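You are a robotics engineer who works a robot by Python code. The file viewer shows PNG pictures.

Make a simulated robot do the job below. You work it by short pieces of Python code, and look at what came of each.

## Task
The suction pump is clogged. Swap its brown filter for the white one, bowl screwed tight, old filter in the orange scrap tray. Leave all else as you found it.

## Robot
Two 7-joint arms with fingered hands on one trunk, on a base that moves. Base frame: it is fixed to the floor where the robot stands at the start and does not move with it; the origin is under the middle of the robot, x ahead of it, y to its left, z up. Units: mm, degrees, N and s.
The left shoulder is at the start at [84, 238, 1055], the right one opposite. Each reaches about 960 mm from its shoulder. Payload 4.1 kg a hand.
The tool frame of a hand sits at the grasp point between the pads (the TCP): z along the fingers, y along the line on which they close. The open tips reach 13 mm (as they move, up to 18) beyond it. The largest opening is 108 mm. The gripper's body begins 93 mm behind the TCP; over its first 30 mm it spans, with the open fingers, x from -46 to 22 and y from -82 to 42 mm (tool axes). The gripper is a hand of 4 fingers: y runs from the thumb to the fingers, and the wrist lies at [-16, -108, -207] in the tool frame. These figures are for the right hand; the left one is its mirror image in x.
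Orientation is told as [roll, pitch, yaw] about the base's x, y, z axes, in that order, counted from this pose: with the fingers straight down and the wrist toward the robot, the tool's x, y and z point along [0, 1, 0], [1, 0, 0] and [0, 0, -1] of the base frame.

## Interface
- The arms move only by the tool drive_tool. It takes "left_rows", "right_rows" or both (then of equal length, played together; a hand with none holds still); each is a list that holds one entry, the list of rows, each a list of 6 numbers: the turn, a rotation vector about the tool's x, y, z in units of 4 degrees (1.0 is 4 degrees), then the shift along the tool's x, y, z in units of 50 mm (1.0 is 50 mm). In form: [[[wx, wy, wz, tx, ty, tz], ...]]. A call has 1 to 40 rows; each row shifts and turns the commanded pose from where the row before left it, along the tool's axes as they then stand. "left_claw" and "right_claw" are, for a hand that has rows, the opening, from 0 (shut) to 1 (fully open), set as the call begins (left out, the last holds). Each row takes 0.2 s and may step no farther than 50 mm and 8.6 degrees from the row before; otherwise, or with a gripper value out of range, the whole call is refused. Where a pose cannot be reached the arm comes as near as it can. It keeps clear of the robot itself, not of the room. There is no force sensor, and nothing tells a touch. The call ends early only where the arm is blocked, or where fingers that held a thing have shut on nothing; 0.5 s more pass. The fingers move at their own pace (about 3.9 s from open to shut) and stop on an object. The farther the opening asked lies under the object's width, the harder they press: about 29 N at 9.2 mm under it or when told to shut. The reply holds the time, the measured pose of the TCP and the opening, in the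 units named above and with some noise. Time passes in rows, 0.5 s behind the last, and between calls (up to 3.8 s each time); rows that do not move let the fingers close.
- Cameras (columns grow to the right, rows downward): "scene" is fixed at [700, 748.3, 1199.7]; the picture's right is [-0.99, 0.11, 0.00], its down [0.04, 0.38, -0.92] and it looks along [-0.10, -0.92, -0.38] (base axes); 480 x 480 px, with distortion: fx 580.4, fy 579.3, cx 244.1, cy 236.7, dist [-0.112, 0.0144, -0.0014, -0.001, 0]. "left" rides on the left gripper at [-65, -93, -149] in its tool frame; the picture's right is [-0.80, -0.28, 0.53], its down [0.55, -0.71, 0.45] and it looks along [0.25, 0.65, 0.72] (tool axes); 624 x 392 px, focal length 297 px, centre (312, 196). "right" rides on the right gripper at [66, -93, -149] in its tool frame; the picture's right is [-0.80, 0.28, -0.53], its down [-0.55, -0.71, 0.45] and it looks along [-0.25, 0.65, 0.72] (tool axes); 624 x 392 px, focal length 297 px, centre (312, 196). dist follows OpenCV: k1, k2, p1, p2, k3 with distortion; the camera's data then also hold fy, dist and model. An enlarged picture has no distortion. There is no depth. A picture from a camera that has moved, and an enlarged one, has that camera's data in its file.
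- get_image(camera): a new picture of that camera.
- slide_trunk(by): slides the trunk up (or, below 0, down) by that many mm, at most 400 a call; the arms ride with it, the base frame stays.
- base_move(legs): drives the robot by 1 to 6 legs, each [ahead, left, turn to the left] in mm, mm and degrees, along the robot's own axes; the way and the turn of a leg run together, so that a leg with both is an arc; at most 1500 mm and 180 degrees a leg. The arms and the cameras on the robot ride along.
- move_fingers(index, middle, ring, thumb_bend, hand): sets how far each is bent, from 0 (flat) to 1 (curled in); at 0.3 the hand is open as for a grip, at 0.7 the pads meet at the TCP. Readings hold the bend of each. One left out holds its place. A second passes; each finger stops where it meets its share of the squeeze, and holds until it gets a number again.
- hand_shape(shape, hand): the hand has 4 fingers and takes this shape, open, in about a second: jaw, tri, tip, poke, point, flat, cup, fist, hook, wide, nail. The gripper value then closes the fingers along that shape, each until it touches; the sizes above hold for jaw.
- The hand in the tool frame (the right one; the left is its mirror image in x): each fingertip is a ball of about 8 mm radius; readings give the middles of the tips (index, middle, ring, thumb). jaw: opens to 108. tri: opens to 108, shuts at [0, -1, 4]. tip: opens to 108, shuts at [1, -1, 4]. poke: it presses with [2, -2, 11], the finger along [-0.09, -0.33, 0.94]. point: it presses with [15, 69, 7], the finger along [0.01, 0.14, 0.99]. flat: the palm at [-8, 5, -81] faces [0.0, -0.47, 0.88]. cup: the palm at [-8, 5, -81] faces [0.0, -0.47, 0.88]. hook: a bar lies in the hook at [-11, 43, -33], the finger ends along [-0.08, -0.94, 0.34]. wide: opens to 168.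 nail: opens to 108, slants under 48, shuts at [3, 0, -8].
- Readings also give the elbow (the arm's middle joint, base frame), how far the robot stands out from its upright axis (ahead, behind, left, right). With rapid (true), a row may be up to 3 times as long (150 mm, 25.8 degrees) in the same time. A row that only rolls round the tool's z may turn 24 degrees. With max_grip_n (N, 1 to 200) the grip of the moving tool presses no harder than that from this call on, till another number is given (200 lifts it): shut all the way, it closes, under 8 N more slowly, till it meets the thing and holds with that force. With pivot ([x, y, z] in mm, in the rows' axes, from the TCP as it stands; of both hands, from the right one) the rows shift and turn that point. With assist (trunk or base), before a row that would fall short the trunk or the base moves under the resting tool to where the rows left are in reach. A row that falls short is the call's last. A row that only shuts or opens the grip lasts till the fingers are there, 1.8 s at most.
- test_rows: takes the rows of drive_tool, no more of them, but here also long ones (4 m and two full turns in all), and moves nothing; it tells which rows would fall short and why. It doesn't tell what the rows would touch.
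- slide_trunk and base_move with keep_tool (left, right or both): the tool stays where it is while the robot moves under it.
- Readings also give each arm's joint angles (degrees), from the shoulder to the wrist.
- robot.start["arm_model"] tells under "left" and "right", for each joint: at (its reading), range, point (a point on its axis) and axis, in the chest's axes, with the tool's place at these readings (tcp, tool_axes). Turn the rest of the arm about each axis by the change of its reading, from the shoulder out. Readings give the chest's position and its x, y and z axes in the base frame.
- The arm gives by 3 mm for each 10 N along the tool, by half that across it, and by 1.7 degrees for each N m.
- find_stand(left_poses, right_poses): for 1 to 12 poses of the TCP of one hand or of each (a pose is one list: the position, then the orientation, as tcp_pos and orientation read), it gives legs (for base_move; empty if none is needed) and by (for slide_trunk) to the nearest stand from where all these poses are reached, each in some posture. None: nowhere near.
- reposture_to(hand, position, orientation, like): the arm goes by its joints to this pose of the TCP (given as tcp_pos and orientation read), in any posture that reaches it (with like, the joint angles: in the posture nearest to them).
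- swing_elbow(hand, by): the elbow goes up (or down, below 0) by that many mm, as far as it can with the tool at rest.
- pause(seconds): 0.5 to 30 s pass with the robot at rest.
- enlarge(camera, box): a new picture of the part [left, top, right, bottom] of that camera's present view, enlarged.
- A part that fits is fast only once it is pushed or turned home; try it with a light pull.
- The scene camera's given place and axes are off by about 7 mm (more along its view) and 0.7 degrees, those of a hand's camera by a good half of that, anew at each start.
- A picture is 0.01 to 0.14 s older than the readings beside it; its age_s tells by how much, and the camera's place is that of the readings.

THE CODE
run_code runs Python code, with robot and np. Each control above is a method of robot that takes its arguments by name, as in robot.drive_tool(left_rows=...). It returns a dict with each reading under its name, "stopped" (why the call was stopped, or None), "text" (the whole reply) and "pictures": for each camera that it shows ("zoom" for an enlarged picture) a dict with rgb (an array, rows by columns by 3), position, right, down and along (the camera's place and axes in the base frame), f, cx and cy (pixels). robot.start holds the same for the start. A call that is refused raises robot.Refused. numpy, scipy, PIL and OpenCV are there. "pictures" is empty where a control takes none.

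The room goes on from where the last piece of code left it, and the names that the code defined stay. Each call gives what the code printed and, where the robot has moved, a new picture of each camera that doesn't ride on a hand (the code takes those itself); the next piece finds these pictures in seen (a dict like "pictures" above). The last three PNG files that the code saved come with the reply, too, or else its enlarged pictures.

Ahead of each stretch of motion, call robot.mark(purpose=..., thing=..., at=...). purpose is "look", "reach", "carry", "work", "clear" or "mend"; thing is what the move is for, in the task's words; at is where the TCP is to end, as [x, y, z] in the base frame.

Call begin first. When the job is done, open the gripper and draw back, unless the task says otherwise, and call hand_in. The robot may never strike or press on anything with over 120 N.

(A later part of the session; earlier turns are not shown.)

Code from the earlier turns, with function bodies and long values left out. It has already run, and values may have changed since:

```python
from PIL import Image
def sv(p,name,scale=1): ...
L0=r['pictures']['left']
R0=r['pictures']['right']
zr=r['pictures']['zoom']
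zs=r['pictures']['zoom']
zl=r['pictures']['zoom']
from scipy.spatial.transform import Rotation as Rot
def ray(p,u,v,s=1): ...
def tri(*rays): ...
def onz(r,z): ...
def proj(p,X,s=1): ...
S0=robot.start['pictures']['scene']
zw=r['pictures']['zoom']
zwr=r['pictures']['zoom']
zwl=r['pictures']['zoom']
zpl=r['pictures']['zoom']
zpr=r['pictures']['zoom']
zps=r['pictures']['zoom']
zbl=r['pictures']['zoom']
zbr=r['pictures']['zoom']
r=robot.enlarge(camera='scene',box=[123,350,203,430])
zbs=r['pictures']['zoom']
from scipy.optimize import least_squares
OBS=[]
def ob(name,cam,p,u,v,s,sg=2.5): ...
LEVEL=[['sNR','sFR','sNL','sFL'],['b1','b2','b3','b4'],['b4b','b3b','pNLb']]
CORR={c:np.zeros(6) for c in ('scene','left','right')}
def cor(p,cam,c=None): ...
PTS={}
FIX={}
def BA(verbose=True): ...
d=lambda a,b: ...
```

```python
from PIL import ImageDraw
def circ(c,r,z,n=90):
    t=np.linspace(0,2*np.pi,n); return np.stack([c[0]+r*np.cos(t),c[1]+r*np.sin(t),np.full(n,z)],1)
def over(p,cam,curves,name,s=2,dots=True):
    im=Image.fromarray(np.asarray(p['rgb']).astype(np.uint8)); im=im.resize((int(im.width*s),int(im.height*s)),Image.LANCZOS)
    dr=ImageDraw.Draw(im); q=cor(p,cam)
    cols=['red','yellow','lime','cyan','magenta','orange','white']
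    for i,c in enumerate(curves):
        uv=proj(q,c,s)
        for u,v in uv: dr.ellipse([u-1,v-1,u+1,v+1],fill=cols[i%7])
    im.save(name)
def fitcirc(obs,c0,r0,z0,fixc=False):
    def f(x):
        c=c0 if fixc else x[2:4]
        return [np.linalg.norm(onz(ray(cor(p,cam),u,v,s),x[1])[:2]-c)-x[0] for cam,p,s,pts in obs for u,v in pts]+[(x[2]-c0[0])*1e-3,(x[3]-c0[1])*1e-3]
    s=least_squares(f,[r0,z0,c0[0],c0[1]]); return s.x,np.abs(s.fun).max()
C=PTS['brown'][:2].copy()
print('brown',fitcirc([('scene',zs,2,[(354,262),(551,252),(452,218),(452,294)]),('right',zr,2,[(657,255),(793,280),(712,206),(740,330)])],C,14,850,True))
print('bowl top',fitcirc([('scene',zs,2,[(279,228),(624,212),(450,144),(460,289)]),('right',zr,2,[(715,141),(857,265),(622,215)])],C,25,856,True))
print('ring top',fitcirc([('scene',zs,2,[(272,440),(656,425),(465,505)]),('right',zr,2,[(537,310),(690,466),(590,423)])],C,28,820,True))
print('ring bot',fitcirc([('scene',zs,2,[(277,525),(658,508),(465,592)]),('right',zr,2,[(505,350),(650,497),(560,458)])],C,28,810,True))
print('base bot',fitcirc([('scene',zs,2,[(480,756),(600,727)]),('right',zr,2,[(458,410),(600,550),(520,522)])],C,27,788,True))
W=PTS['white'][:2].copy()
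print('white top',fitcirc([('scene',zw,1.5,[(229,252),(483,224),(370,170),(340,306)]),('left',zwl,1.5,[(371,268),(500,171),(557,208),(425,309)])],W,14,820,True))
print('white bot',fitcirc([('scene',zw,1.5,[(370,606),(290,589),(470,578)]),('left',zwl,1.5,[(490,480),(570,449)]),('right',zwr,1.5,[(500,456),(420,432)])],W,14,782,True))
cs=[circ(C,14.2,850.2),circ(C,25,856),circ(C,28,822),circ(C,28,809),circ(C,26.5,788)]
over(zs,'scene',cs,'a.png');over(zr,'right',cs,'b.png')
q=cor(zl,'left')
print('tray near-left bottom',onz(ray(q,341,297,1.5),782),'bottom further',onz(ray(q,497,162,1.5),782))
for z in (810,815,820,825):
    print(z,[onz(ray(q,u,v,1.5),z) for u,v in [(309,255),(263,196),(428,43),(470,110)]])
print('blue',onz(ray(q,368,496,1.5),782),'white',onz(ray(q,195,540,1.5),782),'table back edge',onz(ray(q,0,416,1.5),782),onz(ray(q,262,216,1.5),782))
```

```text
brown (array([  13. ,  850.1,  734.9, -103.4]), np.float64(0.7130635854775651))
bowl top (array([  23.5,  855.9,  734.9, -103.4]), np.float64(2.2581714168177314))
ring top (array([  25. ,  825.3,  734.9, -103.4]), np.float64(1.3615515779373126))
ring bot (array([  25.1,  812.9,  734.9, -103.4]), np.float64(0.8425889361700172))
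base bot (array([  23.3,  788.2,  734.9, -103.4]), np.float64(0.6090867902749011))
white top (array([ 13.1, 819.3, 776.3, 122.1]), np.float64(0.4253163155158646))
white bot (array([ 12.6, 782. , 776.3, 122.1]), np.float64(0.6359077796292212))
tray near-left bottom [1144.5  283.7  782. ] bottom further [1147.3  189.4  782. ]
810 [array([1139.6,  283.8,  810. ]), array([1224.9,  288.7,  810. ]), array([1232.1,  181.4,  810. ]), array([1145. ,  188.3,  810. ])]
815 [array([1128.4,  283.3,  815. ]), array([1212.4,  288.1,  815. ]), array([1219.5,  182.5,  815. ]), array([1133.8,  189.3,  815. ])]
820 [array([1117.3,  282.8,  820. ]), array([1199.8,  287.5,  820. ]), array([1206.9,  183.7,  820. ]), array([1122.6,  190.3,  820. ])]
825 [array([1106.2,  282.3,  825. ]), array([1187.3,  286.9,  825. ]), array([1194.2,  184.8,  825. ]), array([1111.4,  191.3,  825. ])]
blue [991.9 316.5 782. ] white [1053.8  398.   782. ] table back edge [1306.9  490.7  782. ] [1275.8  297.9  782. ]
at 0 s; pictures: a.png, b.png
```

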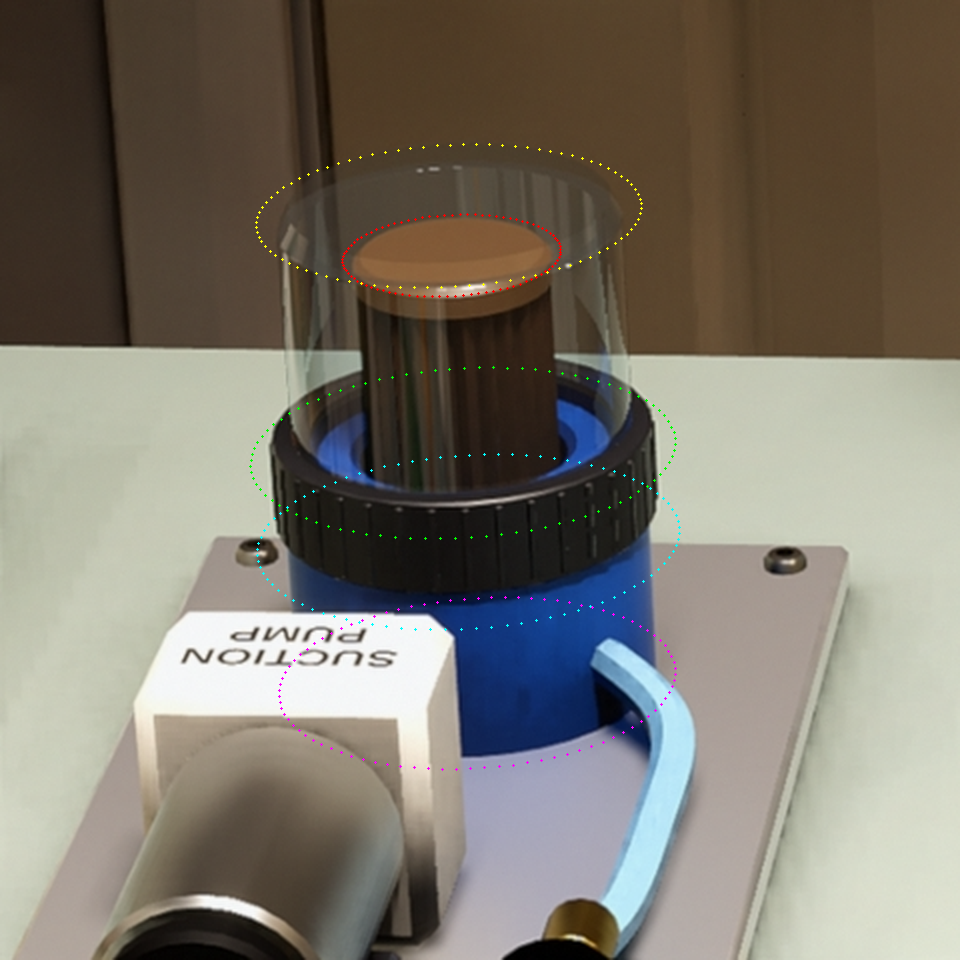

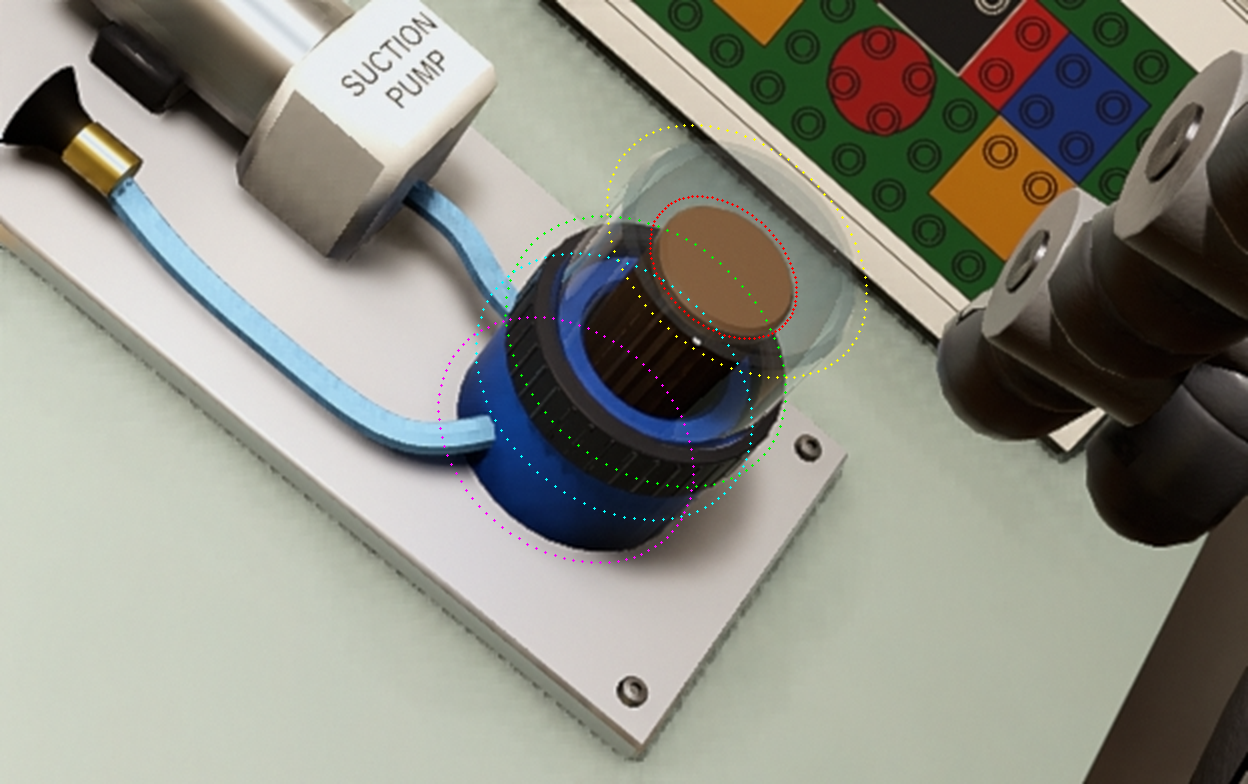

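```python
RB=np.array([[0,1,0],[1,0,0],[0,0,-1.]]).T
def RM(o): return Rot.from_euler('xyz',o,degrees=True).as_matrix()@RB
def ORI(R): return Rot.from_matrix(R@RB.T).as_euler('xyz',degrees=True)
def rows_from(p,R,poses):
    rows=[]
    for p2,R2 in poses:
        w=np.degrees(Rot.from_matrix(R.T@R2).as_rotvec())/4; t=R.T@(np.array(p2)-p)/50
        rows.append([float(x) for x in np.r_[w,t]]); p,R=np.array(p2,float),R2
    return rows
ST=robot.start
CMD={h:(np.array(ST[h+'_tcp_pos'],float),RM(ST[h+'_orientation'])) for h in('left','right')}
qs=cor(S0,'scene')
print('door',onz(ray(qs,300,335),0),'base corner',[onz(ray(qs,438,428),z) for z in(200,300,400)])
qr=cor(R0,'right'); print('leg foot',onz(ray(qr,255,498,1.5),0), 'left leg', onz(ray(cor(L0,'left'),555,490,1.5),0),onz(ray(cor(L0,'left'),920,368,1.5),0))
print('head',tri(ray(cor(zpr,'right'),932,526,2),ray(cor(zps,'scene'),574,196,2)),tri(ray(cor(zpr,'right'),1043,424,2),ray(cor(zps,'scene'),335,192,2)))
for bx in (200,260):
  for sgn in (1,-1):
    P=np.array([735-bx,-103,840.])
    poses=[(P,RM([0,0,0]))]+[(P,RM([0,0,sgn*a])) for a in range(10,200,10)]
    r=robot.test_rows(right_rows=[rows_from(*CMD['right'],poses)])
    print(bx,sgn,r['text'])
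```

```text
door [  268.9 -1088.4     0. ] base corner [array([  81.6, -309.9,  200. ]), array([ 143.4, -203.8,  300. ]), array([205.2, -97.7, 400. ])]
leg foot [ 637.1 -169.1    0. ] left leg [761.3 616.5   0. ] [ 655.5 -146.9    0. ]
head (array([738.2, -47.5, 824.4]), [0.2, 0.2]) (array([768.1, -52. , 824.2]), [0.2, 0.2])
200 1 right hand would fall short: row 16, 17, 18, 19, 20 (row 16: joint 3, 5 at its end (1 is at the shoulder); short by 3.0 mm and 6.0 degrees; another posture of the arm reaches the last pose; with assist the robot looks for a place from which the rows are in reach)
right fingertips at the last pose, as now bent (base frame): [[475.0, -123.0, 837.0], [471.0, -104.0, 837.0], [468.0, -87.0, 841.0], [593.0, -86.0, 839.0]]
200 -1 every row is in reach
right fingertips at the last pose, as now bent (base frame): [[472.0, -102.0, 837.0], [474.0, -83.0, 837.0], [478.0, -65.0, 841.0], [595.0, -107.0, 839.0]]
260 1 right hand would fall short: row 17, 18, 19, 20 (row 17: joint 3, 5 at its end (1 is at the shoulder); short by 2.0 mm and 9.0 degrees; another posture of the arm reaches the last pose; with assist the robot looks for a place from which the rows are in reach)
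right fingertips at the last pose, as now bent (base frame): [[415.0, -123.0, 837.0], [411.0, -104.0, 837.0], [408.0, -87.0, 841.0], [533.0, -86.0, 839.0]]
260 -1 every row is in reach
right fingertips at the last pose, as now bent (base frame): [[412.0, -102.0, 837.0], [414.0, -83.0, 837.0], [418.0, -65.0, 841.0], [535.0, -107.0, 839.0]]
at 0 s; pictures: scene
```

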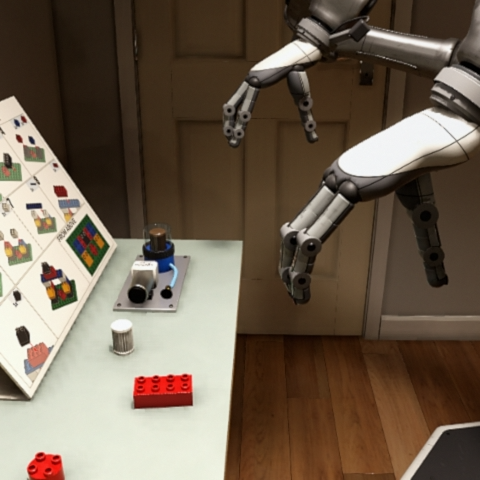

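```python
for bx in (0,60,120):
  for sgn in (1,-1):
    P=np.array([735-bx,-103,843.])
    poses=[(P,RM([0,0,0]))]+[(P,RM([0,0,sgn*a])) for a in range(10,200,10)]
    r=robot.test_rows(right_rows=[rows_from(*CMD['right'],poses)])
    print(bx,sgn,r['text'].split('\n')[0][:220])
AM=robot.start['arm_model']
def fk(h,q):
    m=AM[h]; R=np.eye(3); t=np.zeros(3); pts=[]
    for i in range(7):
        p=np.array(m['point'][i]); a=np.array(m['axis'][i]); a=a/np.linalg.norm(a)
        pts.append(R@p+t)
        Ri=Rot.from_rotvec(a*np.radians(q[i]-m['at'][i])).as_matrix()
        t=t+R@(p-Ri@p); R=R@Ri
    return R@np.array(m['tcp'])+t, R@np.array(m['tool_axes']).T, np.array(pts)
def ik(h,p,R,q0):
    lo,hi=np.array(AM[h]['range']).T
    def f(q):
        a,b,_=fk(h,q); return np.r_[a-p,np.degrees(Rot.from_matrix(b@R.T).as_rotvec())*3,(q-q0)*0.02]
    s=least_squares(f,np.clip(q0,lo+.01,hi-.01),bounds=(lo,hi)); return s.x,np.abs(s.fun[:6]).max()
def sim(h,poses,stand,q0=None,zc=1048.4,every=1):
    Rb=Rot.from_euler('z',stand[2],degrees=True).as_matrix(); tb=np.array([stand[0],stand[1],zc])+Rb@[6.9,0,0]
    q=np.array(AM[h]['at']) if q0 is None else np.array(q0)
    for i,(p,R) in enumerate(poses):
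        q,e=ik(h,Rb.T@(p-tb),Rb.T@R,q); pts=fk(h,q)[2]@Rb.T+tb
        if i%every==0 or i==len(poses)-1: print(p,ORI(R).round(),'err',round(e,1),'q',q.round(),'elbow',pts[3].round(),'wrist',pts[5].round())
    return q
P=np.array([735,-103,843.])
q=sim('right',[(P,RM([0,0,a])) for a in list(range(0,-151,-15))+list(range(-135,151,15))],(150,0,0),every=2)
```

```text
0 1 right hand would fall short: row 5, 6, 7, 8, 9, 10, 11, 12, 13, 14, 15, 16, 17, 18, 19, 20 (row 5: joint 7 at its end (1 is at the shoulder); short by 0.0 mm and 5.0 degrees; no clear posture reaches the last pose from h
0 -1 right hand would fall short: row 14, 15, 16, 17, 18, 19, 20 (row 14: joint 4, 6 at its end (1 is at the shoulder); short by 3.0 mm and 9.0 degrees; no clear posture reaches the last pose from here; it does with the base 
60 1 right hand would fall short: row 6, 7, 8, 9, 10, 11, 12, 13, 14, 15, 16, 17, 18, 19, 20 (row 6: joint 7 at its end (1 is at the shoulder); short by 0.0 mm and 8.0 degrees; another posture of the arm reaches the last pose
60 -1 every row is in reach
120 1 right hand would fall short: row 7, 8, 9, 10, 11, 12, 13, 14, 15, 16, 17, 18, 19, 20 (row 7: joint 7 at its end (1 is at the shoulder); short by 1.0 mm and 12.0 degrees; another posture of the arm reaches the last pose; 
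120 -1 every row is in reach
[ 735. -103.  843.] [0. 0. 0.] err 0.0 q [  72.   52.  -59.  114. -126.   88. -107.] elbow [ 564. -446. 1040.] wrist [ 627. -119. 1050.]
[ 735. -103.  843.] [  0.   0. -30.] err 0.0 q [  75.   43.  -60.  109. -129.  109.  -80.] elbow [ 593. -393. 1034.] wrist [ 633.  -63. 1050.]
[ 735. -103.  843.] [  0.   0. -60.] err 0.0 q [  86.   38.  -73.   97. -115.  115.  -50.] elbow [ 612. -344. 1083.] wrist [ 667.  -17. 1050.]
[ 735. -103.  843.] [  0.   0. -90.] err 0.0 q [ 92.  34. -84.  83. -97. 115. -26.] elbow [ 620. -305. 1113.] wrist [ 719.    5. 1050.]
[ 735. -103.  843.] [   0.    0. -120.] err 0.0 q [ 94.  32. -90.  71. -80. 115.  -4.] elbow [ 622. -289. 1114.] wrist [ 775.   -1. 1050.]
[ 735. -103.  843.] [   0.    0. -150.] err 0.0 q [ 90.  32. -89.  63. -67. 114.  19.] elbow [ 622. -298. 1095.] wrist [ 821.  -35. 1050.]
[ 735. -103.  843.] [   0.    0. -120.] err 0.0 q [ 94.  32. -91.  71. -79. 114.  -5.] elbow [ 622. -287. 1119.] wrist [ 775.   -1. 1050.]
[ 735. -103.  843.] [  0.   0. -90.] err 0.0 q [ 98.  34. -93.  83. -91. 109. -25.] elbow [ 616. -295. 1146.] wrist [ 719.    5. 1050.]
[ 735. -103.  843.] [  0.   0. -60.] err 0.0 q [ 100.   39.  -94.   96. -102.   99.  -45.] elbow [ 606. -321. 1169.] wrist [ 667.  -17. 1050.]
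[ 735. -103.  843.] [  0.   0. -30.] err 0.0 q [ 101.   46.  -94.  107. -112.   85.  -65.] elbow [ 588. -364. 1184.] wrist [ 633.  -63. 1050.]
[ 735. -103.  843.] [0. 0. 0.] err 0.0 q [ 100.   55.  -95.  113. -117.   66.  -91.] elbow [ 562. -415. 1187.] wrist [ 627. -119. 1050.]
[ 735. -103.  843.] [ 0.  0. 30.] err 0.0 q [  97.   61.  -96.  110. -107.   43. -130.] elbow [ 538. -457. 1178.] wrist [ 649. -171. 1050.]
[ 735. -103.  843.] [ 0.  0. 60.] err 15.9 q [  91.   63.  -93.  106.  -90.   36. -172.] elbow [ 532. -476. 1148.] wrist [ 668. -190. 1048.]
[ 735. -103.  843.] [ 0.  0. 90.] err 0.0 q [ 128.   36. -147.   94. -151.  -38. -106.] elbow [ 547. -269. 1309.] wrist [ 751. -211. 1050.]
[ 735. -103.  843.] [  0.   0. 120.] err 0.0 q [ 123.   32. -143.   84. -164.  -58. -118.] elbow [ 568. -253. 1281.] wrist [ 803. -189. 1050.]
[ 735. -103.  843.] [  0.   0. 150.] err 9.0 q [ 122.   23. -147.   73. -164.  -77. -140.] elbow [ 581. -198. 1258.] wrist [ 838. -152. 1046.]
at 0 s; pictures: scene
```

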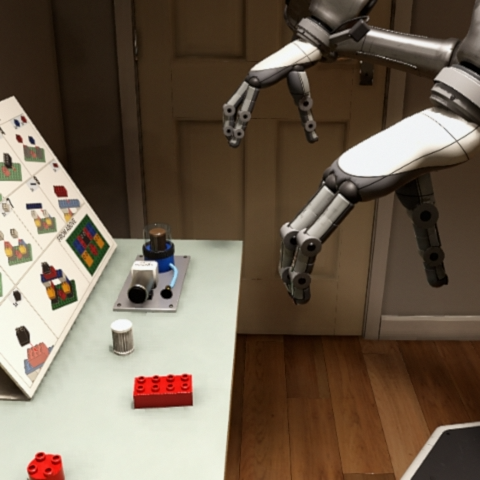

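```python
from scipy.spatial.transform import Slerp
from scipy.interpolate import PchipInterpolator
def show(r,h=None):
    global ST
    ST=r
    print('t',r['time_s'],'stopped',r['stopped'],'base',r['robot x, y, heading'],'chest',r['chest position'])
    for k in ([h] if h else ['left','right']):
        print(k,r[k+'_tcp_pos'],r[k+'_orientation'],'open',r[k+'_opening'],'tips',r[k+'_fingertips'],'q',r[k+'_joint angles'],'elbow',r[k+'_elbow'])
    extra=[l for l in r['text'].split('\n') if not any(l.startswith(s) for s in('time_s','left_','right_','trunk travel','robot x','stands out','chest'))]
    if extra: print('EXTRA',extra)
def meas(h,r=None):
    r=r or ST; return np.array(r[h+'_tcp_pos'],float),RM(r[h+'_orientation'])
def path(h,wps,step=35,astep=7.5,nmin=2,start=None):
    p0,R0_=start or CMD[h]
    Ps=[p0]+[np.array(w[0],float) for w in wps]; Rs=[R0_]+[RM(w[1]) if np.ndim(w[1])==1 else w[1] for w in wps]
    d=[max(np.linalg.norm(Ps[i+1]-Ps[i])/step,np.degrees(Rot.from_matrix(Rs[i].T@Rs[i+1]).magnitude())/astep,1e-3) for i in range(len(wps))]
    s=np.r_[0,np.cumsum(d)]; n=max(nmin,int(np.ceil(s[-1]+1.2)))
    w=np.ones(n)
    if n>=3: w[0]=w[-1]=0.45
    if n>=6: w[0]=w[-1]=0.35; w[1]=w[-2]=0.75; w=np.r_[w[:2],1,w[2:]]
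    u=np.clip(np.cumsum(w)/w.sum()*s[-1],0,s[-1])
    pi=PchipInterpolator(s,np.array(Ps)); sl=Slerp(s,Rot.from_matrix(np.array(Rs)))
    return [(pi(x),sl(x).as_matrix()) for x in u]
def drive(h,poses,claw=None,**kw):
    a={h+'_rows':[rows_from(*CMD[h],poses)]}
    if claw is not None: a[h+'_claw']=claw
    r=robot.drive_tool(**a,**kw); show(r,h)
    CMD[h]=(np.array(poses[-1][0],float),poses[-1][1]) if not r['stopped'] else meas(h,r)
    print('  cmd',CMD[h][0],ORI(CMD[h][1]))
    return r
def hold(h,n): return [CMD[h]]*n
def test(h,poses): print(robot.test_rows(**{h+'_rows':[rows_from(*CMD[h],poses)]})['text'])
def pic(cam): return robot.get_image(camera=cam)['pictures'][cam]
def zoomat(cam,X,half,p=None):
    p=p or pic(cam); u,v=proj(cor(p,cam),X)[0]; H,Wd=p['rgb'].shape[:2]
    hx=half*Wd/H; u=np.clip(u,hx,Wd-hx); v=np.clip(v,half,H-half)
    return robot.enlarge(camera=cam,box=[int(round(x)) for x in(u-hx,v-half,u+hx,v+half)])['pictures']['zoom']
robot.mark(purpose='reach',thing='bowl',at=[735,-103,843])
show(robot.base_move(legs=[[70,0,0]]))
show(robot.hand_shape(shape='tri',hand='right'))
for h in CMD: CMD[h]=meas(h)
drive('right',path('right',[([705,-108,930],[0,0,-60])]),claw=0.65)
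R1=pic('right'); sv(R1,'a.png',1.5)
zr1=zoomat('right',[735,-95,815],75,R1); sv(zr1,'b.png',2)
```

```text
t 1.7 stopped None base [69.1, 3.0, -0.1] chest [73.2, 0.4, 1048.2]
left [608.5, 317.5, 971.6] [-0.1, 0.1, 0.1] open 107.8 tips [[-9.0, 60.7, 4.1], [10.3, 62.0, 4.2], [28.0, 62.2, 0.2], [6.9, -60.9, 2.2]] q [40.7, 65.0, -10.0, 138.0, 65.2, -106.2, 58.7] elbow [345.1, 558.3, 966.0]
right [617.9, -117.9, 988.5] [-0.1, 0.0, 0.0] open 107.7 tips [[9.5, 60.9, 4.4], [-10.6, 61.7, 4.2], [-27.8, 62.8, 0.5], [-7.0, -60.9, 1.9]] q [83.9, 57.9, -49.6, 116.0, -109.9, 97.9, -109.1] elbow [467.1, -459.1, 1125.1]
t 2.6 stopped None base [69.0, 3.0, -0.1] chest [73.5, 0.4, 1048.1]
left [608.9, 317.5, 971.1] [-0.1, 0.1, 0.1] open 107.8 tips [[-9.0, 60.7, 4.1], [10.3, 62.0, 4.2], [28.0, 62.2, 0.2], [6.9, -60.9, 2.2]] q [40.7, 65.0, -10.0, 138.0, 65.2, -106.2, 58.7] elbow [345.1, 558.3, 966.0]
right [618.4, -118.0, 988.1] [-0.1, 0.0, 0.0] open 105.3 tips [[9.4, 61.3, 4.3], [-10.6, 61.7, 4.2], [-26.9, -7.2, -57.5], [-7.0, -60.9, 1.9]] q [83.9, 57.8, -49.6, 115.9, -109.9, 97.8, -109.1] elbow [468.6, -456.5, 1125.9]
t 5.8 stopped None base [69.0, 3.0, -0.1] chest [73.5, 2.1, 1049.5]
right [703.1, -108.8, 929.5] [0.1, 0.0, -59.9] open 70.4 tips [[8.0, 43.1, 4.9], [-9.8, 41.7, 3.5], [-25.9, -8.0, -59.0], [-4.9, -43.4, 2.7]] q [105.9, 41.6, -90.3, 86.9, -99.3, 102.0, -57.7] elbow [509.1, -323.8, 1205.8]
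EXTRA ["right joints allow a turn about the tool's z of: [260.0, -100.0]"]
  cmd [ 705. -108.  930.] [  0.   0. -60.]
at 6 s; pictures: scene, a.png, b.png
```

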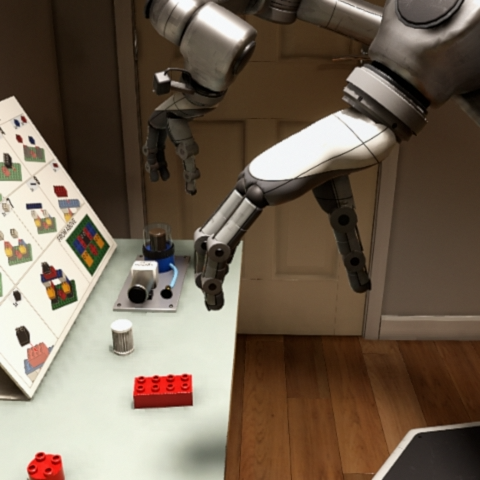

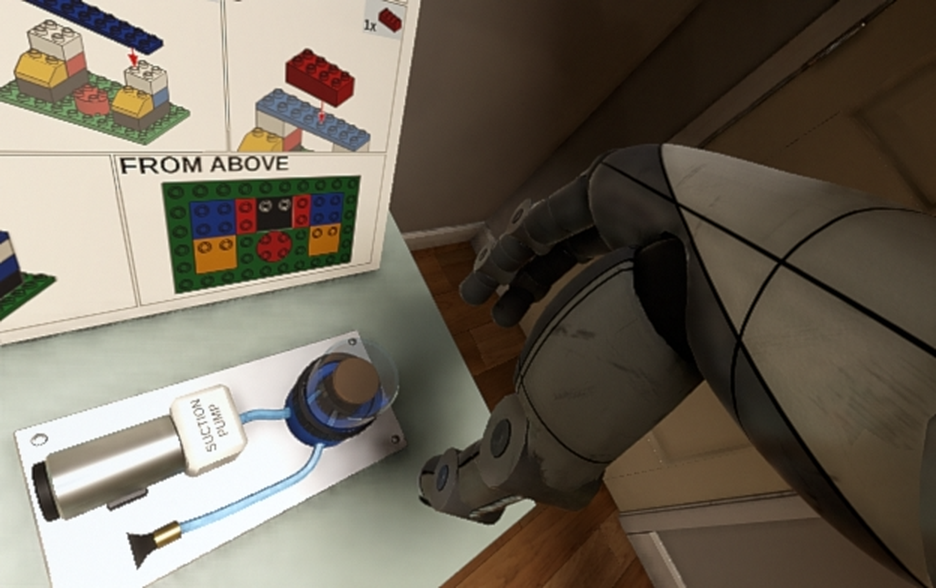

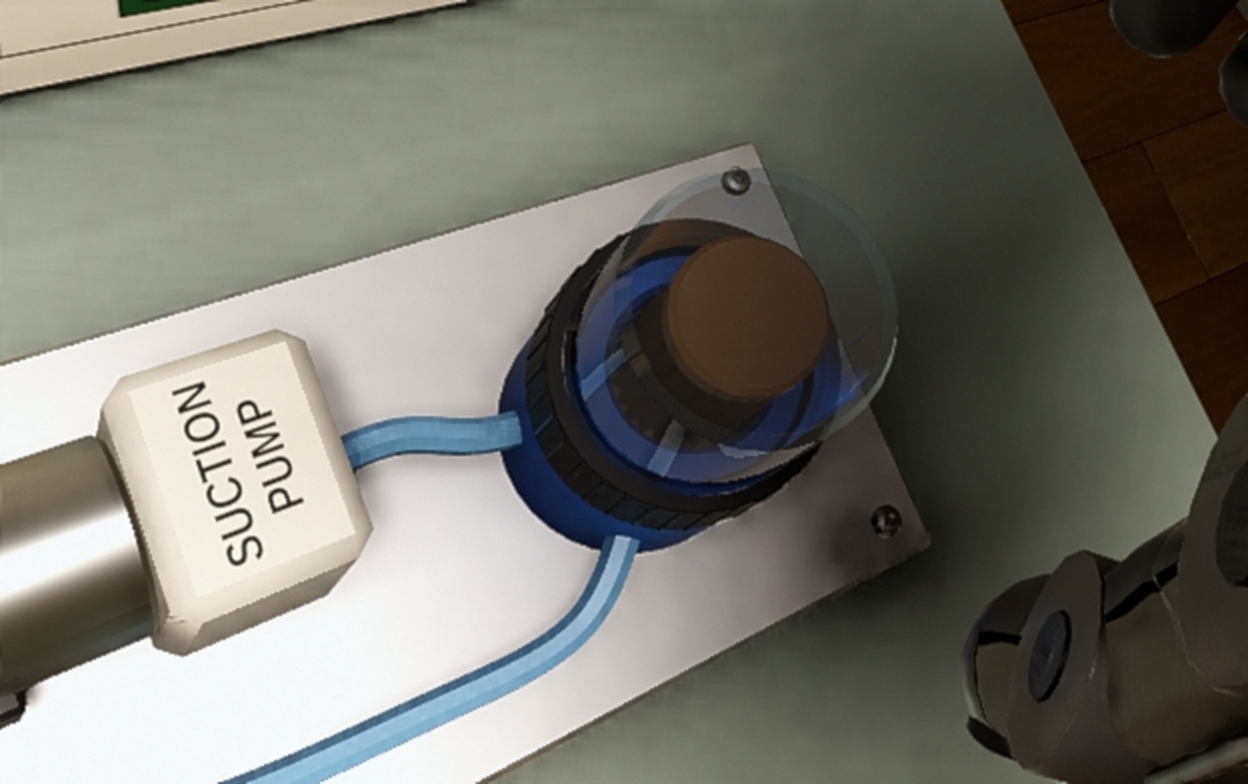

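```python
ob('brown','right',zr1,748,317,2);ob('sFR','right',zr1,737,179,2);ob('sNR','right',zr1,888,520,2)
ob('sFL','right',R1,38,439,1.5,1)
BA(False); print({k:PTS[k] for k in('brown','sFR','sNR','white','b3b')})
C=PTS['brown'][:2].copy()
ps=path('right',[([C[0],C[1],885],[0,0,-150])])
ps+=[([C[0],C[1],843],RM([0,0,a])) for a in range(-150,41,10)]
test('right',ps)
print([robot.get_image(camera='right')['right_tcp_pos'] for i in range(4)])
```

```text
scene [3.2, 1.91, 4.48, -0.34, 0.35, 0.01] [2.48, 2.5, 4.15, 0.11, 0.15, 0.17]
left [-1.87, -1.47, 0.09, 0.22, 0.04, -0.07] [1.84, 1.74, 2.06, 0.19, 0.18, 0.14]
right [-0.72, 1.22, -0.26, 0.07, -0.14, -0.01] [1.52, 1.36, 1.86, 0.15, 0.17, 0.13]
cost 12.540807886560415 53
{'brown': array([ 733.3, -102.3,  851.3]), 'sFR': array([ 764.7, -144.8,  791.7]), 'sNR': array([ 691.3, -134. ,  791.7]), 'white': array([774.7, 122.4, 820.6]), 'b3b': array([692.3, 239. , 783.3])}
every row is in reach
right fingertips at the last pose, as now bent (base frame): [[759.0, -68.0, 838.0], [771.0, -83.0, 839.0], [743.0, -128.0, 903.0], [703.0, -134.0, 840.0]]
Traceback (most recent call last):
  File "code11", line 9, in <module>
    print([robot.get_image(camera='right')['right_tcp_pos'] for i in range(4)])
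           ~~~~~~~~~~~~~~~~~~~~~~~~~~~~~~~^^^^^^^^^^^^^^^^^
KeyError: 'right_tcp_pos'
at 6 s; pictures: scene
```

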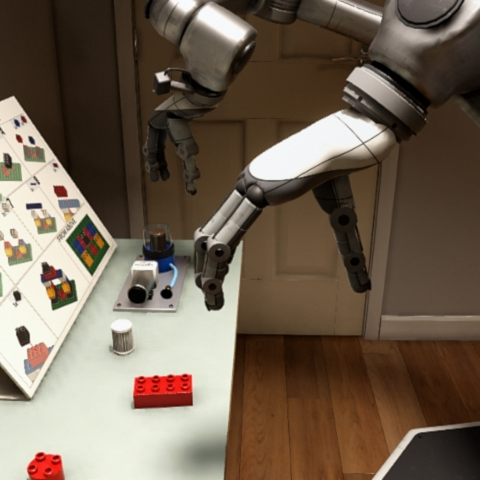

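```python
drive('right',path('right',[([C[0]+1,C[1]+0.5,885],[0,0,-150])]))
R2=pic('right'); sv(R2,'a.png',1.5)
zr2=zoomat('right',[733,-105,815],75,R2); sv(zr2,'b.png',2)
print(R2['position'],zr2['position'],[pic('right')['position'] for i in range(3)])
zs2=robot.enlarge(camera='scene',box=[108,175,208,275])['pictures']['zoom']; sv(zs2,'c.png',2)
```

```text
t 9.3 stopped None base [69.0, 3.0, -0.1] chest [74.2, 1.8, 1049.8]
right [733.7, -102.0, 885.3] [0.1, -0.1, -149.7] open 70.4 tips [[8.0, 43.1, 4.9], [-9.8, 41.7, 3.5], [-25.9, -8.0, -59.0], [-4.9, -43.4, 2.7]] q [102.5, 22.3, -115.1, 36.7, -50.9, 115.3, -4.6] elbow [537.8, -216.9, 1142.8]
EXTRA ["right joints allow a turn about the tool's z of: [170.0, -190.0]"]
  cmd [ 734.3 -101.8  885. ] [   0.    0. -150.]
[ 847.4 -110.  1034.5] [ 847.4 -110.  1034.5] [array([ 847.4, -110. , 1034.5]), array([ 847.4, -110. , 1034.5]), array([ 847.4, -110. , 1034.5])]
at 9 s; pictures: scene, a.png, b.png, c.png
```

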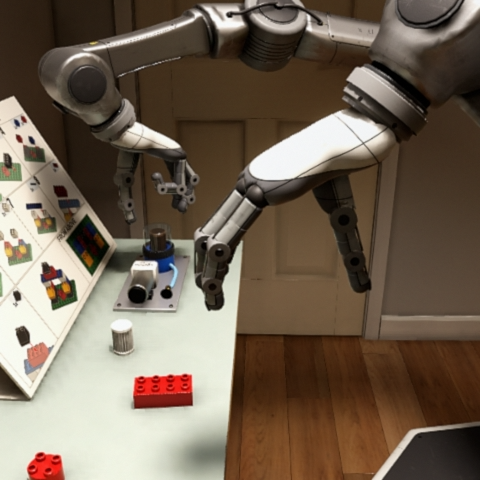

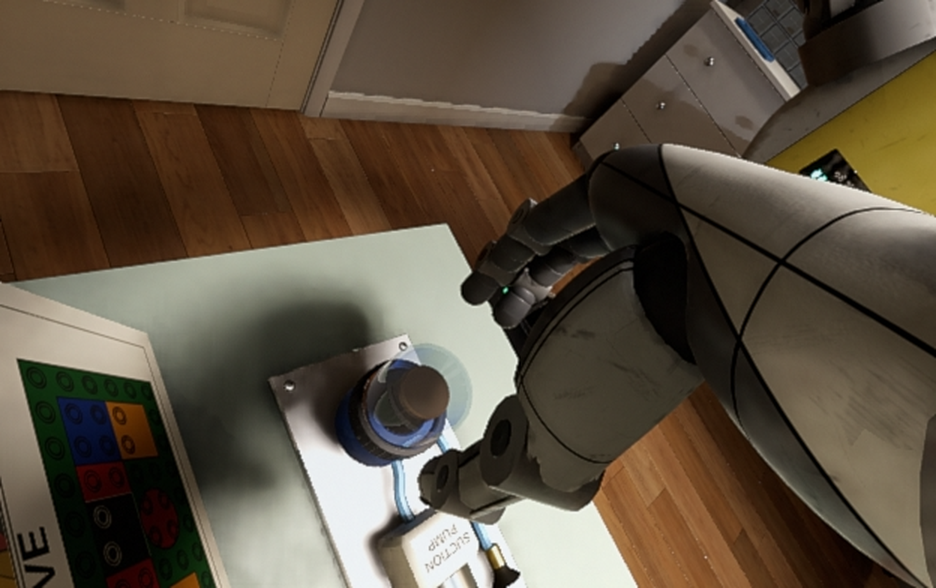

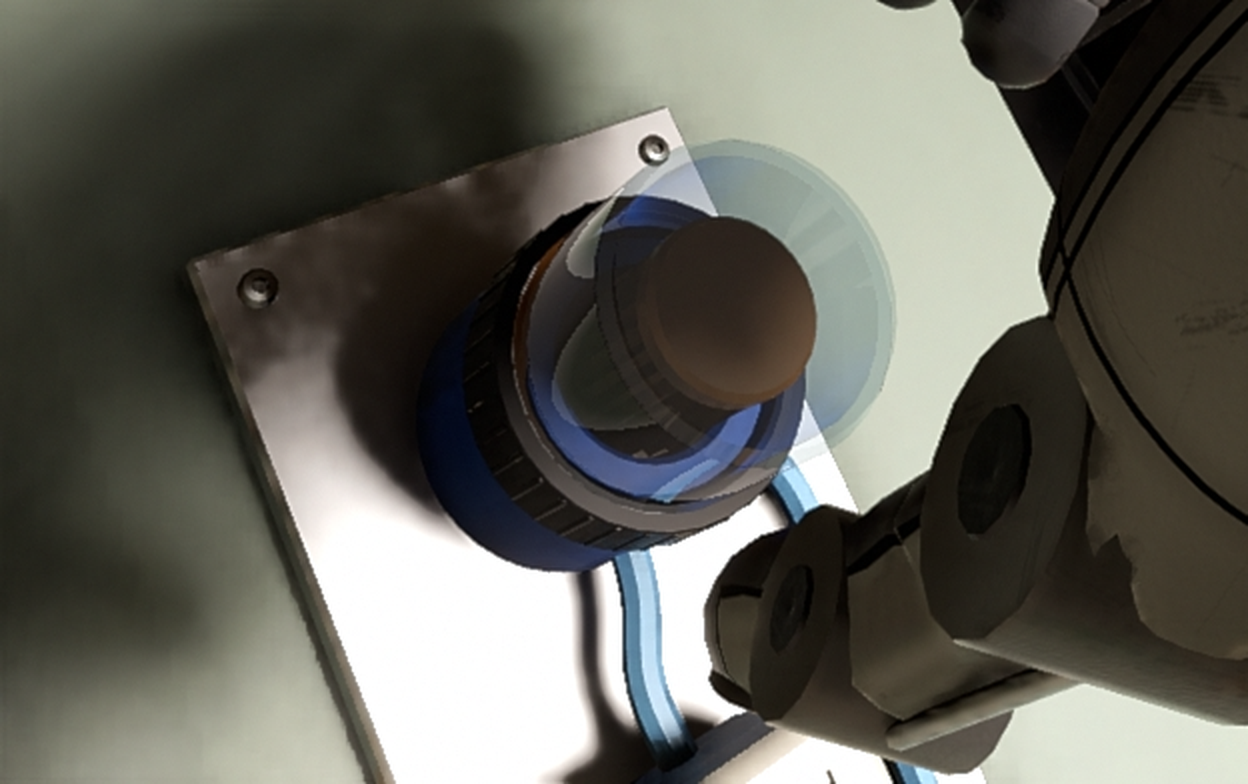

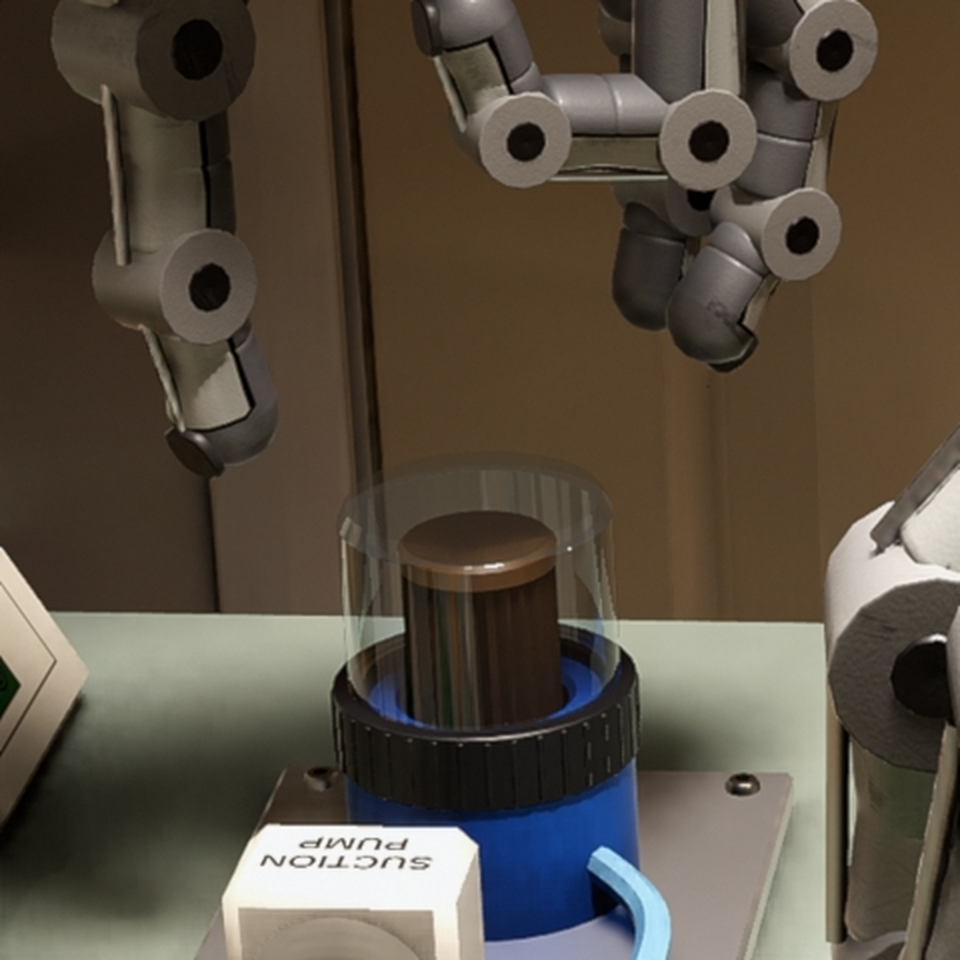

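```python
ob('brown','right',zr2,735,306,2);ob('sFR','right',zr2,260,286,2);ob('sNR','right',zr2,657,148,2)
ob('tab','right',R2,447,224,1.5,1.5)
BA(False); print({k:PTS[k] for k in('brown','sFR','sNR','white','b3b')})
C=PTS['brown'][:2].copy(); ZT=PTS['brown'][2]
def tipsw(h,r=None):
    r=r or ST; p,R=meas(h,r); return np.array(r[h+'_fingertips'])@R.T+p
def ball(X,p,r=8):
    d=X-np.array(p['position']); d/=np.linalg.norm(d); a=np.cross(d,[0.1,0.2,1]);a/=np.linalg.norm(a);b=np.cross(d,a)
    t=np.linspace(0,2*np.pi,40); return X+r*(np.outer(np.cos(t),a)+np.outer(np.sin(t),b))
T=tipsw('right')
cs=[circ(C,13,ZT),circ(C,22.3,ZT+6),circ(C,25.2,ZT-25),circ(C,25.2,ZT-37.3)]
over(zs2,'scene',cs+[ball(t,zs2) for t in T],'a.png');over(R2,'right',cs+[ball(t,R2) for t in T],'b.png')
```

```text
scene [3.55, 1.26, 7.93, -0.32, 0.41, 0.01] [2.34, 2.44, 3.87, 0.11, 0.15, 0.17]
left [-0.43, -2.1, -0.91, 0.2, 0.11, -0.03] [1.73, 1.68, 1.96, 0.19, 0.17, 0.14]
right [1.47, 2.93, 0.5, 0.08, -0.25, 0.01] [1.28, 1.17, 1.75, 0.14, 0.15, 0.13]
cost 21.346036272736235 61
{'brown': array([ 731.3, -103.9,  851.6]), 'sFR': array([ 762.7, -146. ,  792.3]), 'sNR': array([ 689.5, -135.3,  792.3]), 'white': array([773. , 120.4, 821. ]), 'b3b': array([690.9, 236.9, 783.8])}
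at 9 s; pictures: a.png, b.png
```

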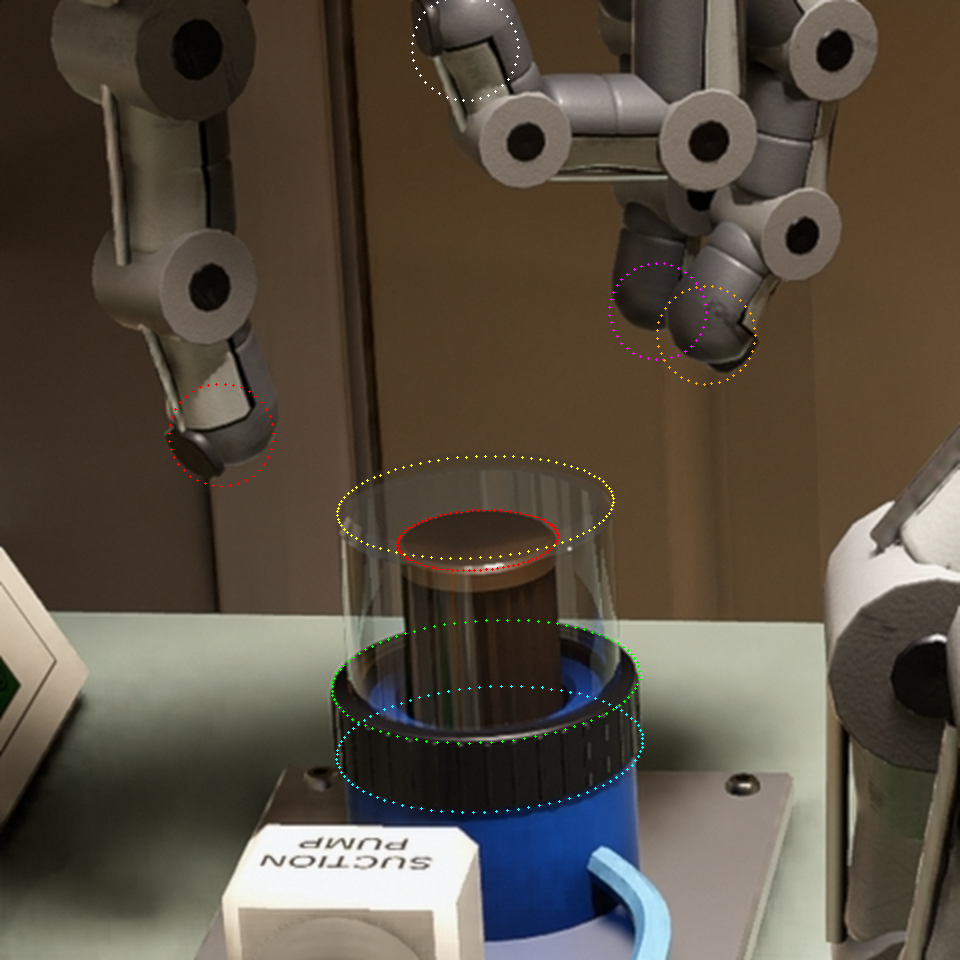

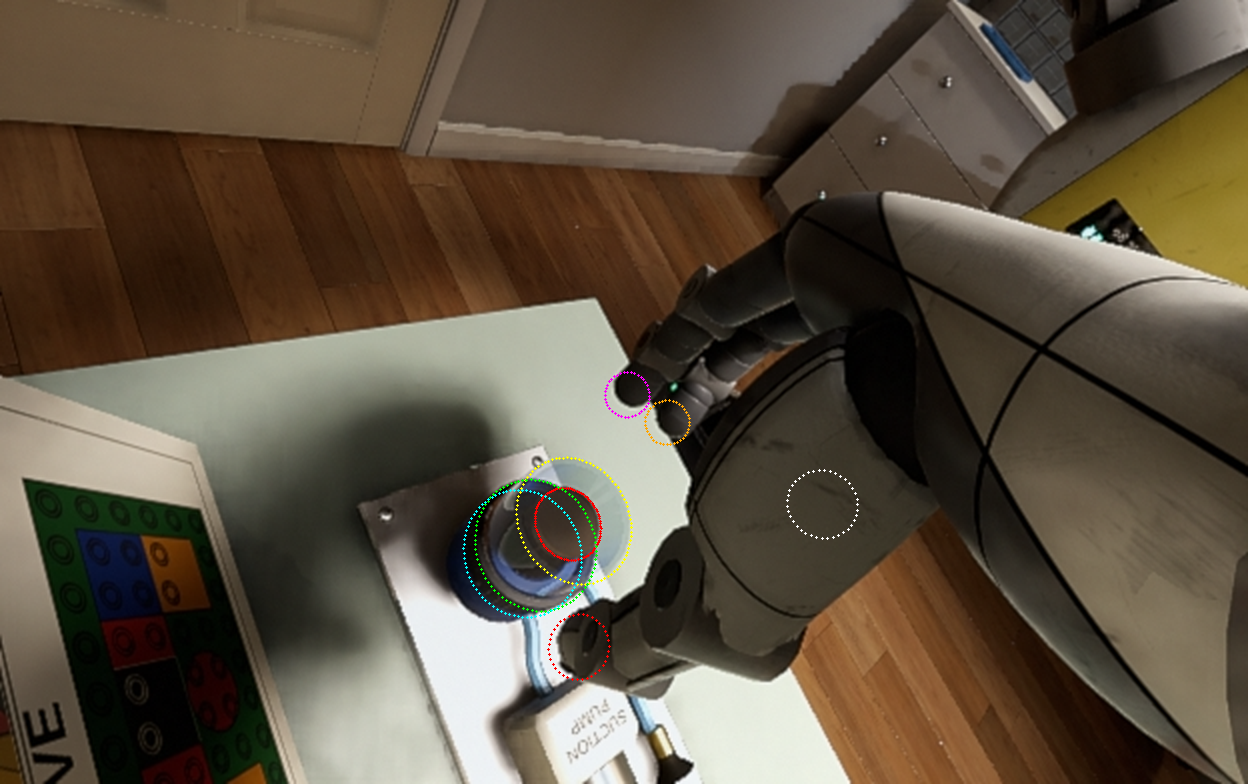

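```python
robot.mark(purpose='reach',thing='bowl',at=[731,-104,844])
drive('right',path('right',[([731.7,-103.8,868],[0,0,-150]),([731.7,-103.8,843.5],[0,0,-150])],step=15))
r=drive('right',hold('right',3),claw=0.0)
def center3(T):
    A=2*(T[1:,:2]-T[0,:2]); b=(T[1:,:2]**2).sum(1)-(T[0,:2]**2).sum()
    c=np.linalg.solve(A,b); return c,np.linalg.norm(T[0,:2]-c)
def grip(h):
    t=np.array(ST[h+'_fingertips'])[[0,1,3]]; print('tool',center3(t),'world',center3(tipsw(h)[[0,1,3]]))
grip('right')
SB=[120,205,200,285]
def zsc(): return robot.enlarge(camera='scene',box=SB)['pictures']['zoom']
zs3=zsc(); sv(zs3,'a.png',2)
zr3=zoomat('right',[731,-104,830],75); sv(zr3,'b.png',2)
```

```text
t 10.4 stopped None base [69.0, 3.0, -0.1] chest [74.2, 1.7, 1049.7]
right [732.3, -105.7, 843.0] [0.1, -0.2, -149.7] open 70.4 tips [[8.0, 43.1, 4.9], [-9.8, 41.7, 3.5], [-25.9, -8.0, -59.0], [-4.9, -43.4, 2.7]] q [100.3, 21.9, -117.6, 38.6, -49.8, 110.8, -4.1] elbow [544.9, -221.1, 1127.5]
EXTRA ["right joints allow a turn about the tool's z of: [170.0, -180.0]"]
  cmd [ 731.7 -103.8  843.5] [   0.    0. -150.]
t 12.9 stopped None base [69.0, 3.0, -0.1] chest [74.3, 1.9, 1049.7]
right [732.5, -105.2, 843.3] [0.1, -0.2, -149.5] open 32.2 tips [[9.5, 24.7, 4.1], [-11.2, 24.3, 4.2], [-24.8, -6.7, -68.1], [-2.0, -27.8, 2.0]] q [100.3, 22.0, -117.6, 38.7, -49.9, 110.7, -4.2] elbow [543.9, -220.9, 1127.9]
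EXTRA ["right joints allow a turn about the tool's z of: [170.0, -180.0]"]
  cmd [ 731.7 -103.8  843.5] [   0.    0. -150.]
tool (array([-0.4, -0.6]), np.float64(27.200411152592775)) world (array([ 732.9, -104.6]), np.float64(27.20392528058217))
at 13 s; pictures: scene, a.png, b.png
```

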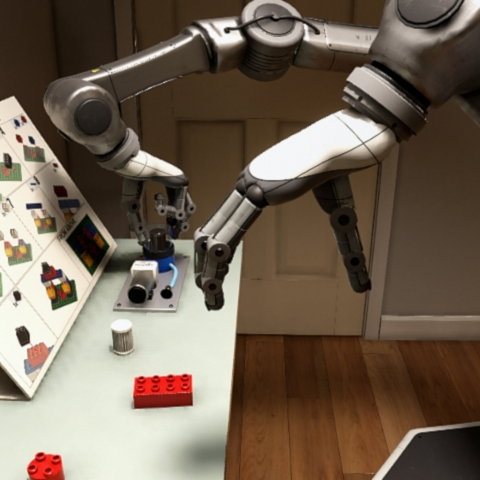

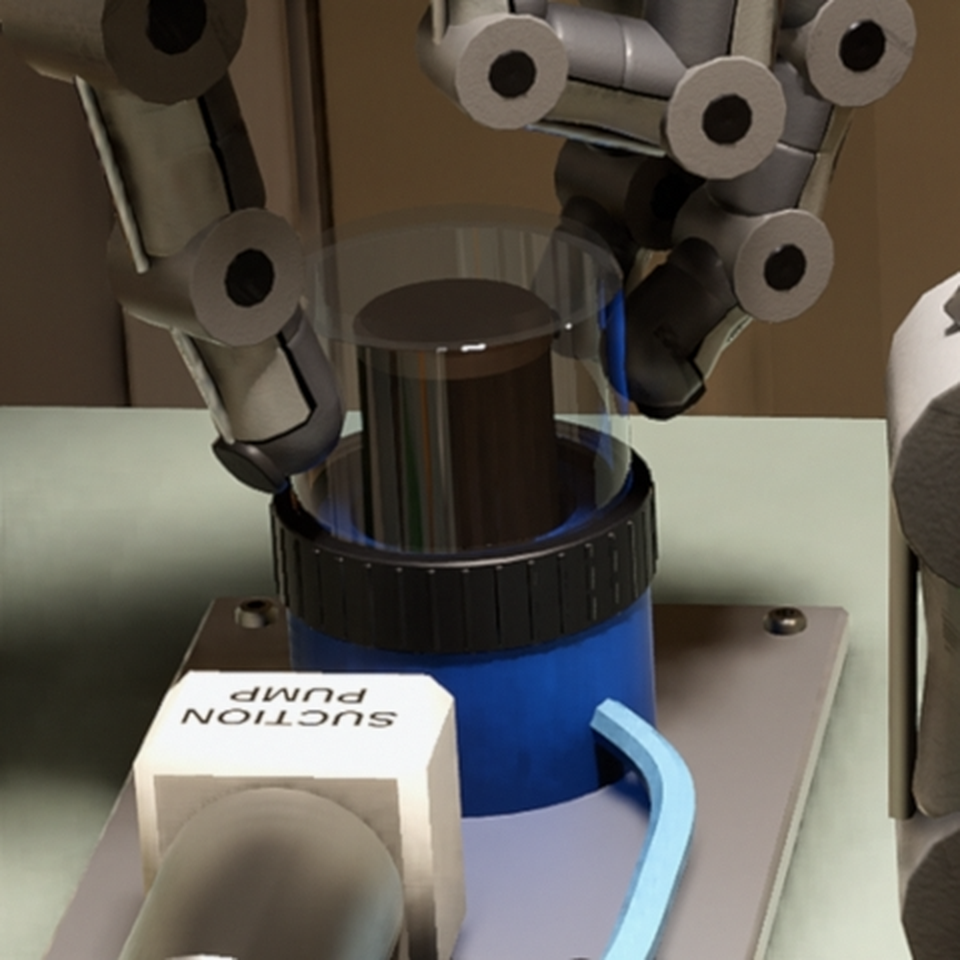

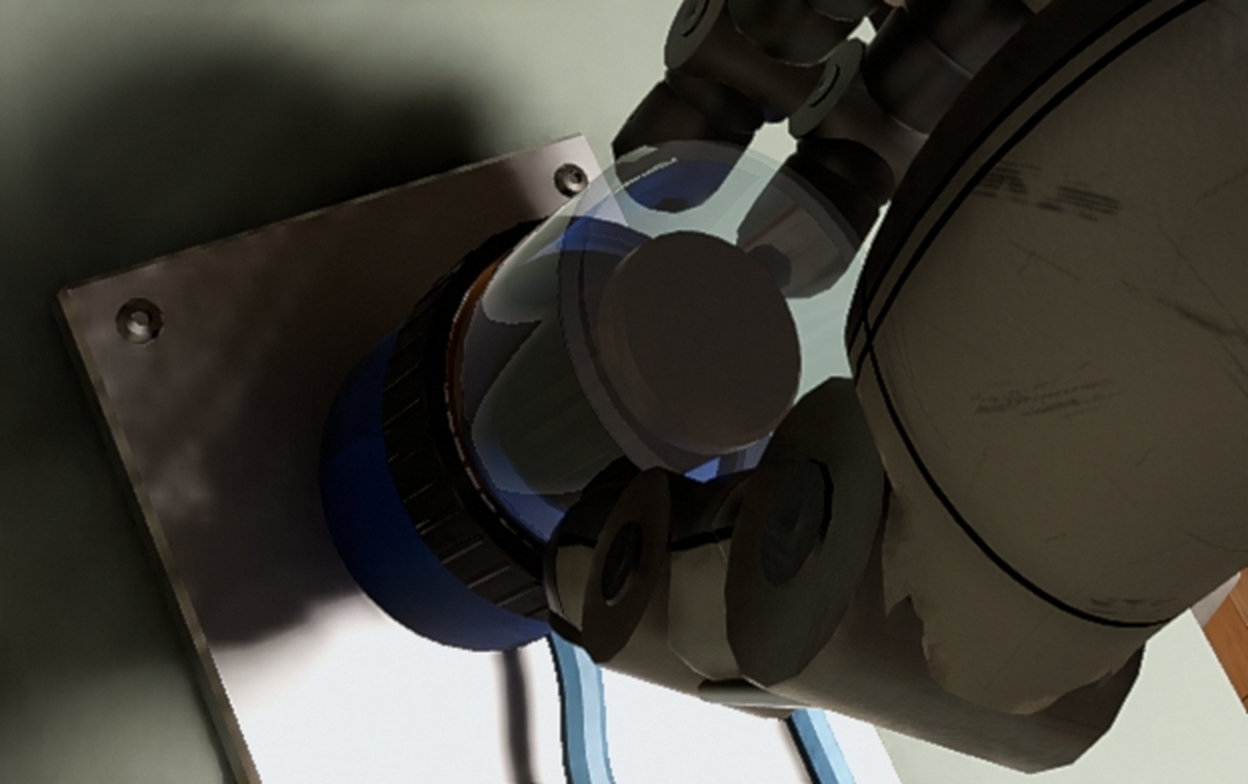

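```python
C=np.array([732.0,-104.0])
def twist(a0,a1,z0,z1,astep=8.0):
    n=int(np.ceil(abs(a1-a0)/astep+1.2)); w=np.ones(n); w[0]=w[-1]=0.45; u=np.cumsum(w)/w.sum()
    return [(np.array([C[0],C[1],z0+(z1-z0)*x]),RM([0,0,a0+(a1-a0)*x])) for x in u]
robot.mark(purpose='work',thing='bowl',at=[732,-104,845])
drive('right',twist(-150,-126,843.5,843.7,5)); grip('right')
zs4=zsc(); sv(zs4,'a.png',2)
zr4=zoomat('right',[731,-104,830],75); sv(zr4,'b.png',2)
```

```text
t 14.6 stopped None base [69.0, 3.0, -0.1] chest [74.1, 1.3, 1049.7]
right [731.8, -104.4, 844.3] [-0.1, -0.1, -126.0] open 31.9 tips [[9.3, 24.8, 4.2], [-9.9, 23.2, 4.2], [-27.1, -3.6, -70.8], [-2.6, -26.5, 2.7]] q [104.3, 22.6, -118.1, 47.8, -59.7, 105.7, -20.5] elbow [537.7, -216.8, 1153.6]
EXTRA ["right joints allow a turn about the tool's z of: [200.0, -160.0]"]
  cmd [ 732.  -104.   843.7] [   0.    0. -126.]
tool (array([ 1.7, -0.5]), np.float64(26.38290318125966)) world (array([ 733.5, -105. ]), np.float64(26.383929985047192))
at 15 s; pictures: scene, a.png, b.png
```

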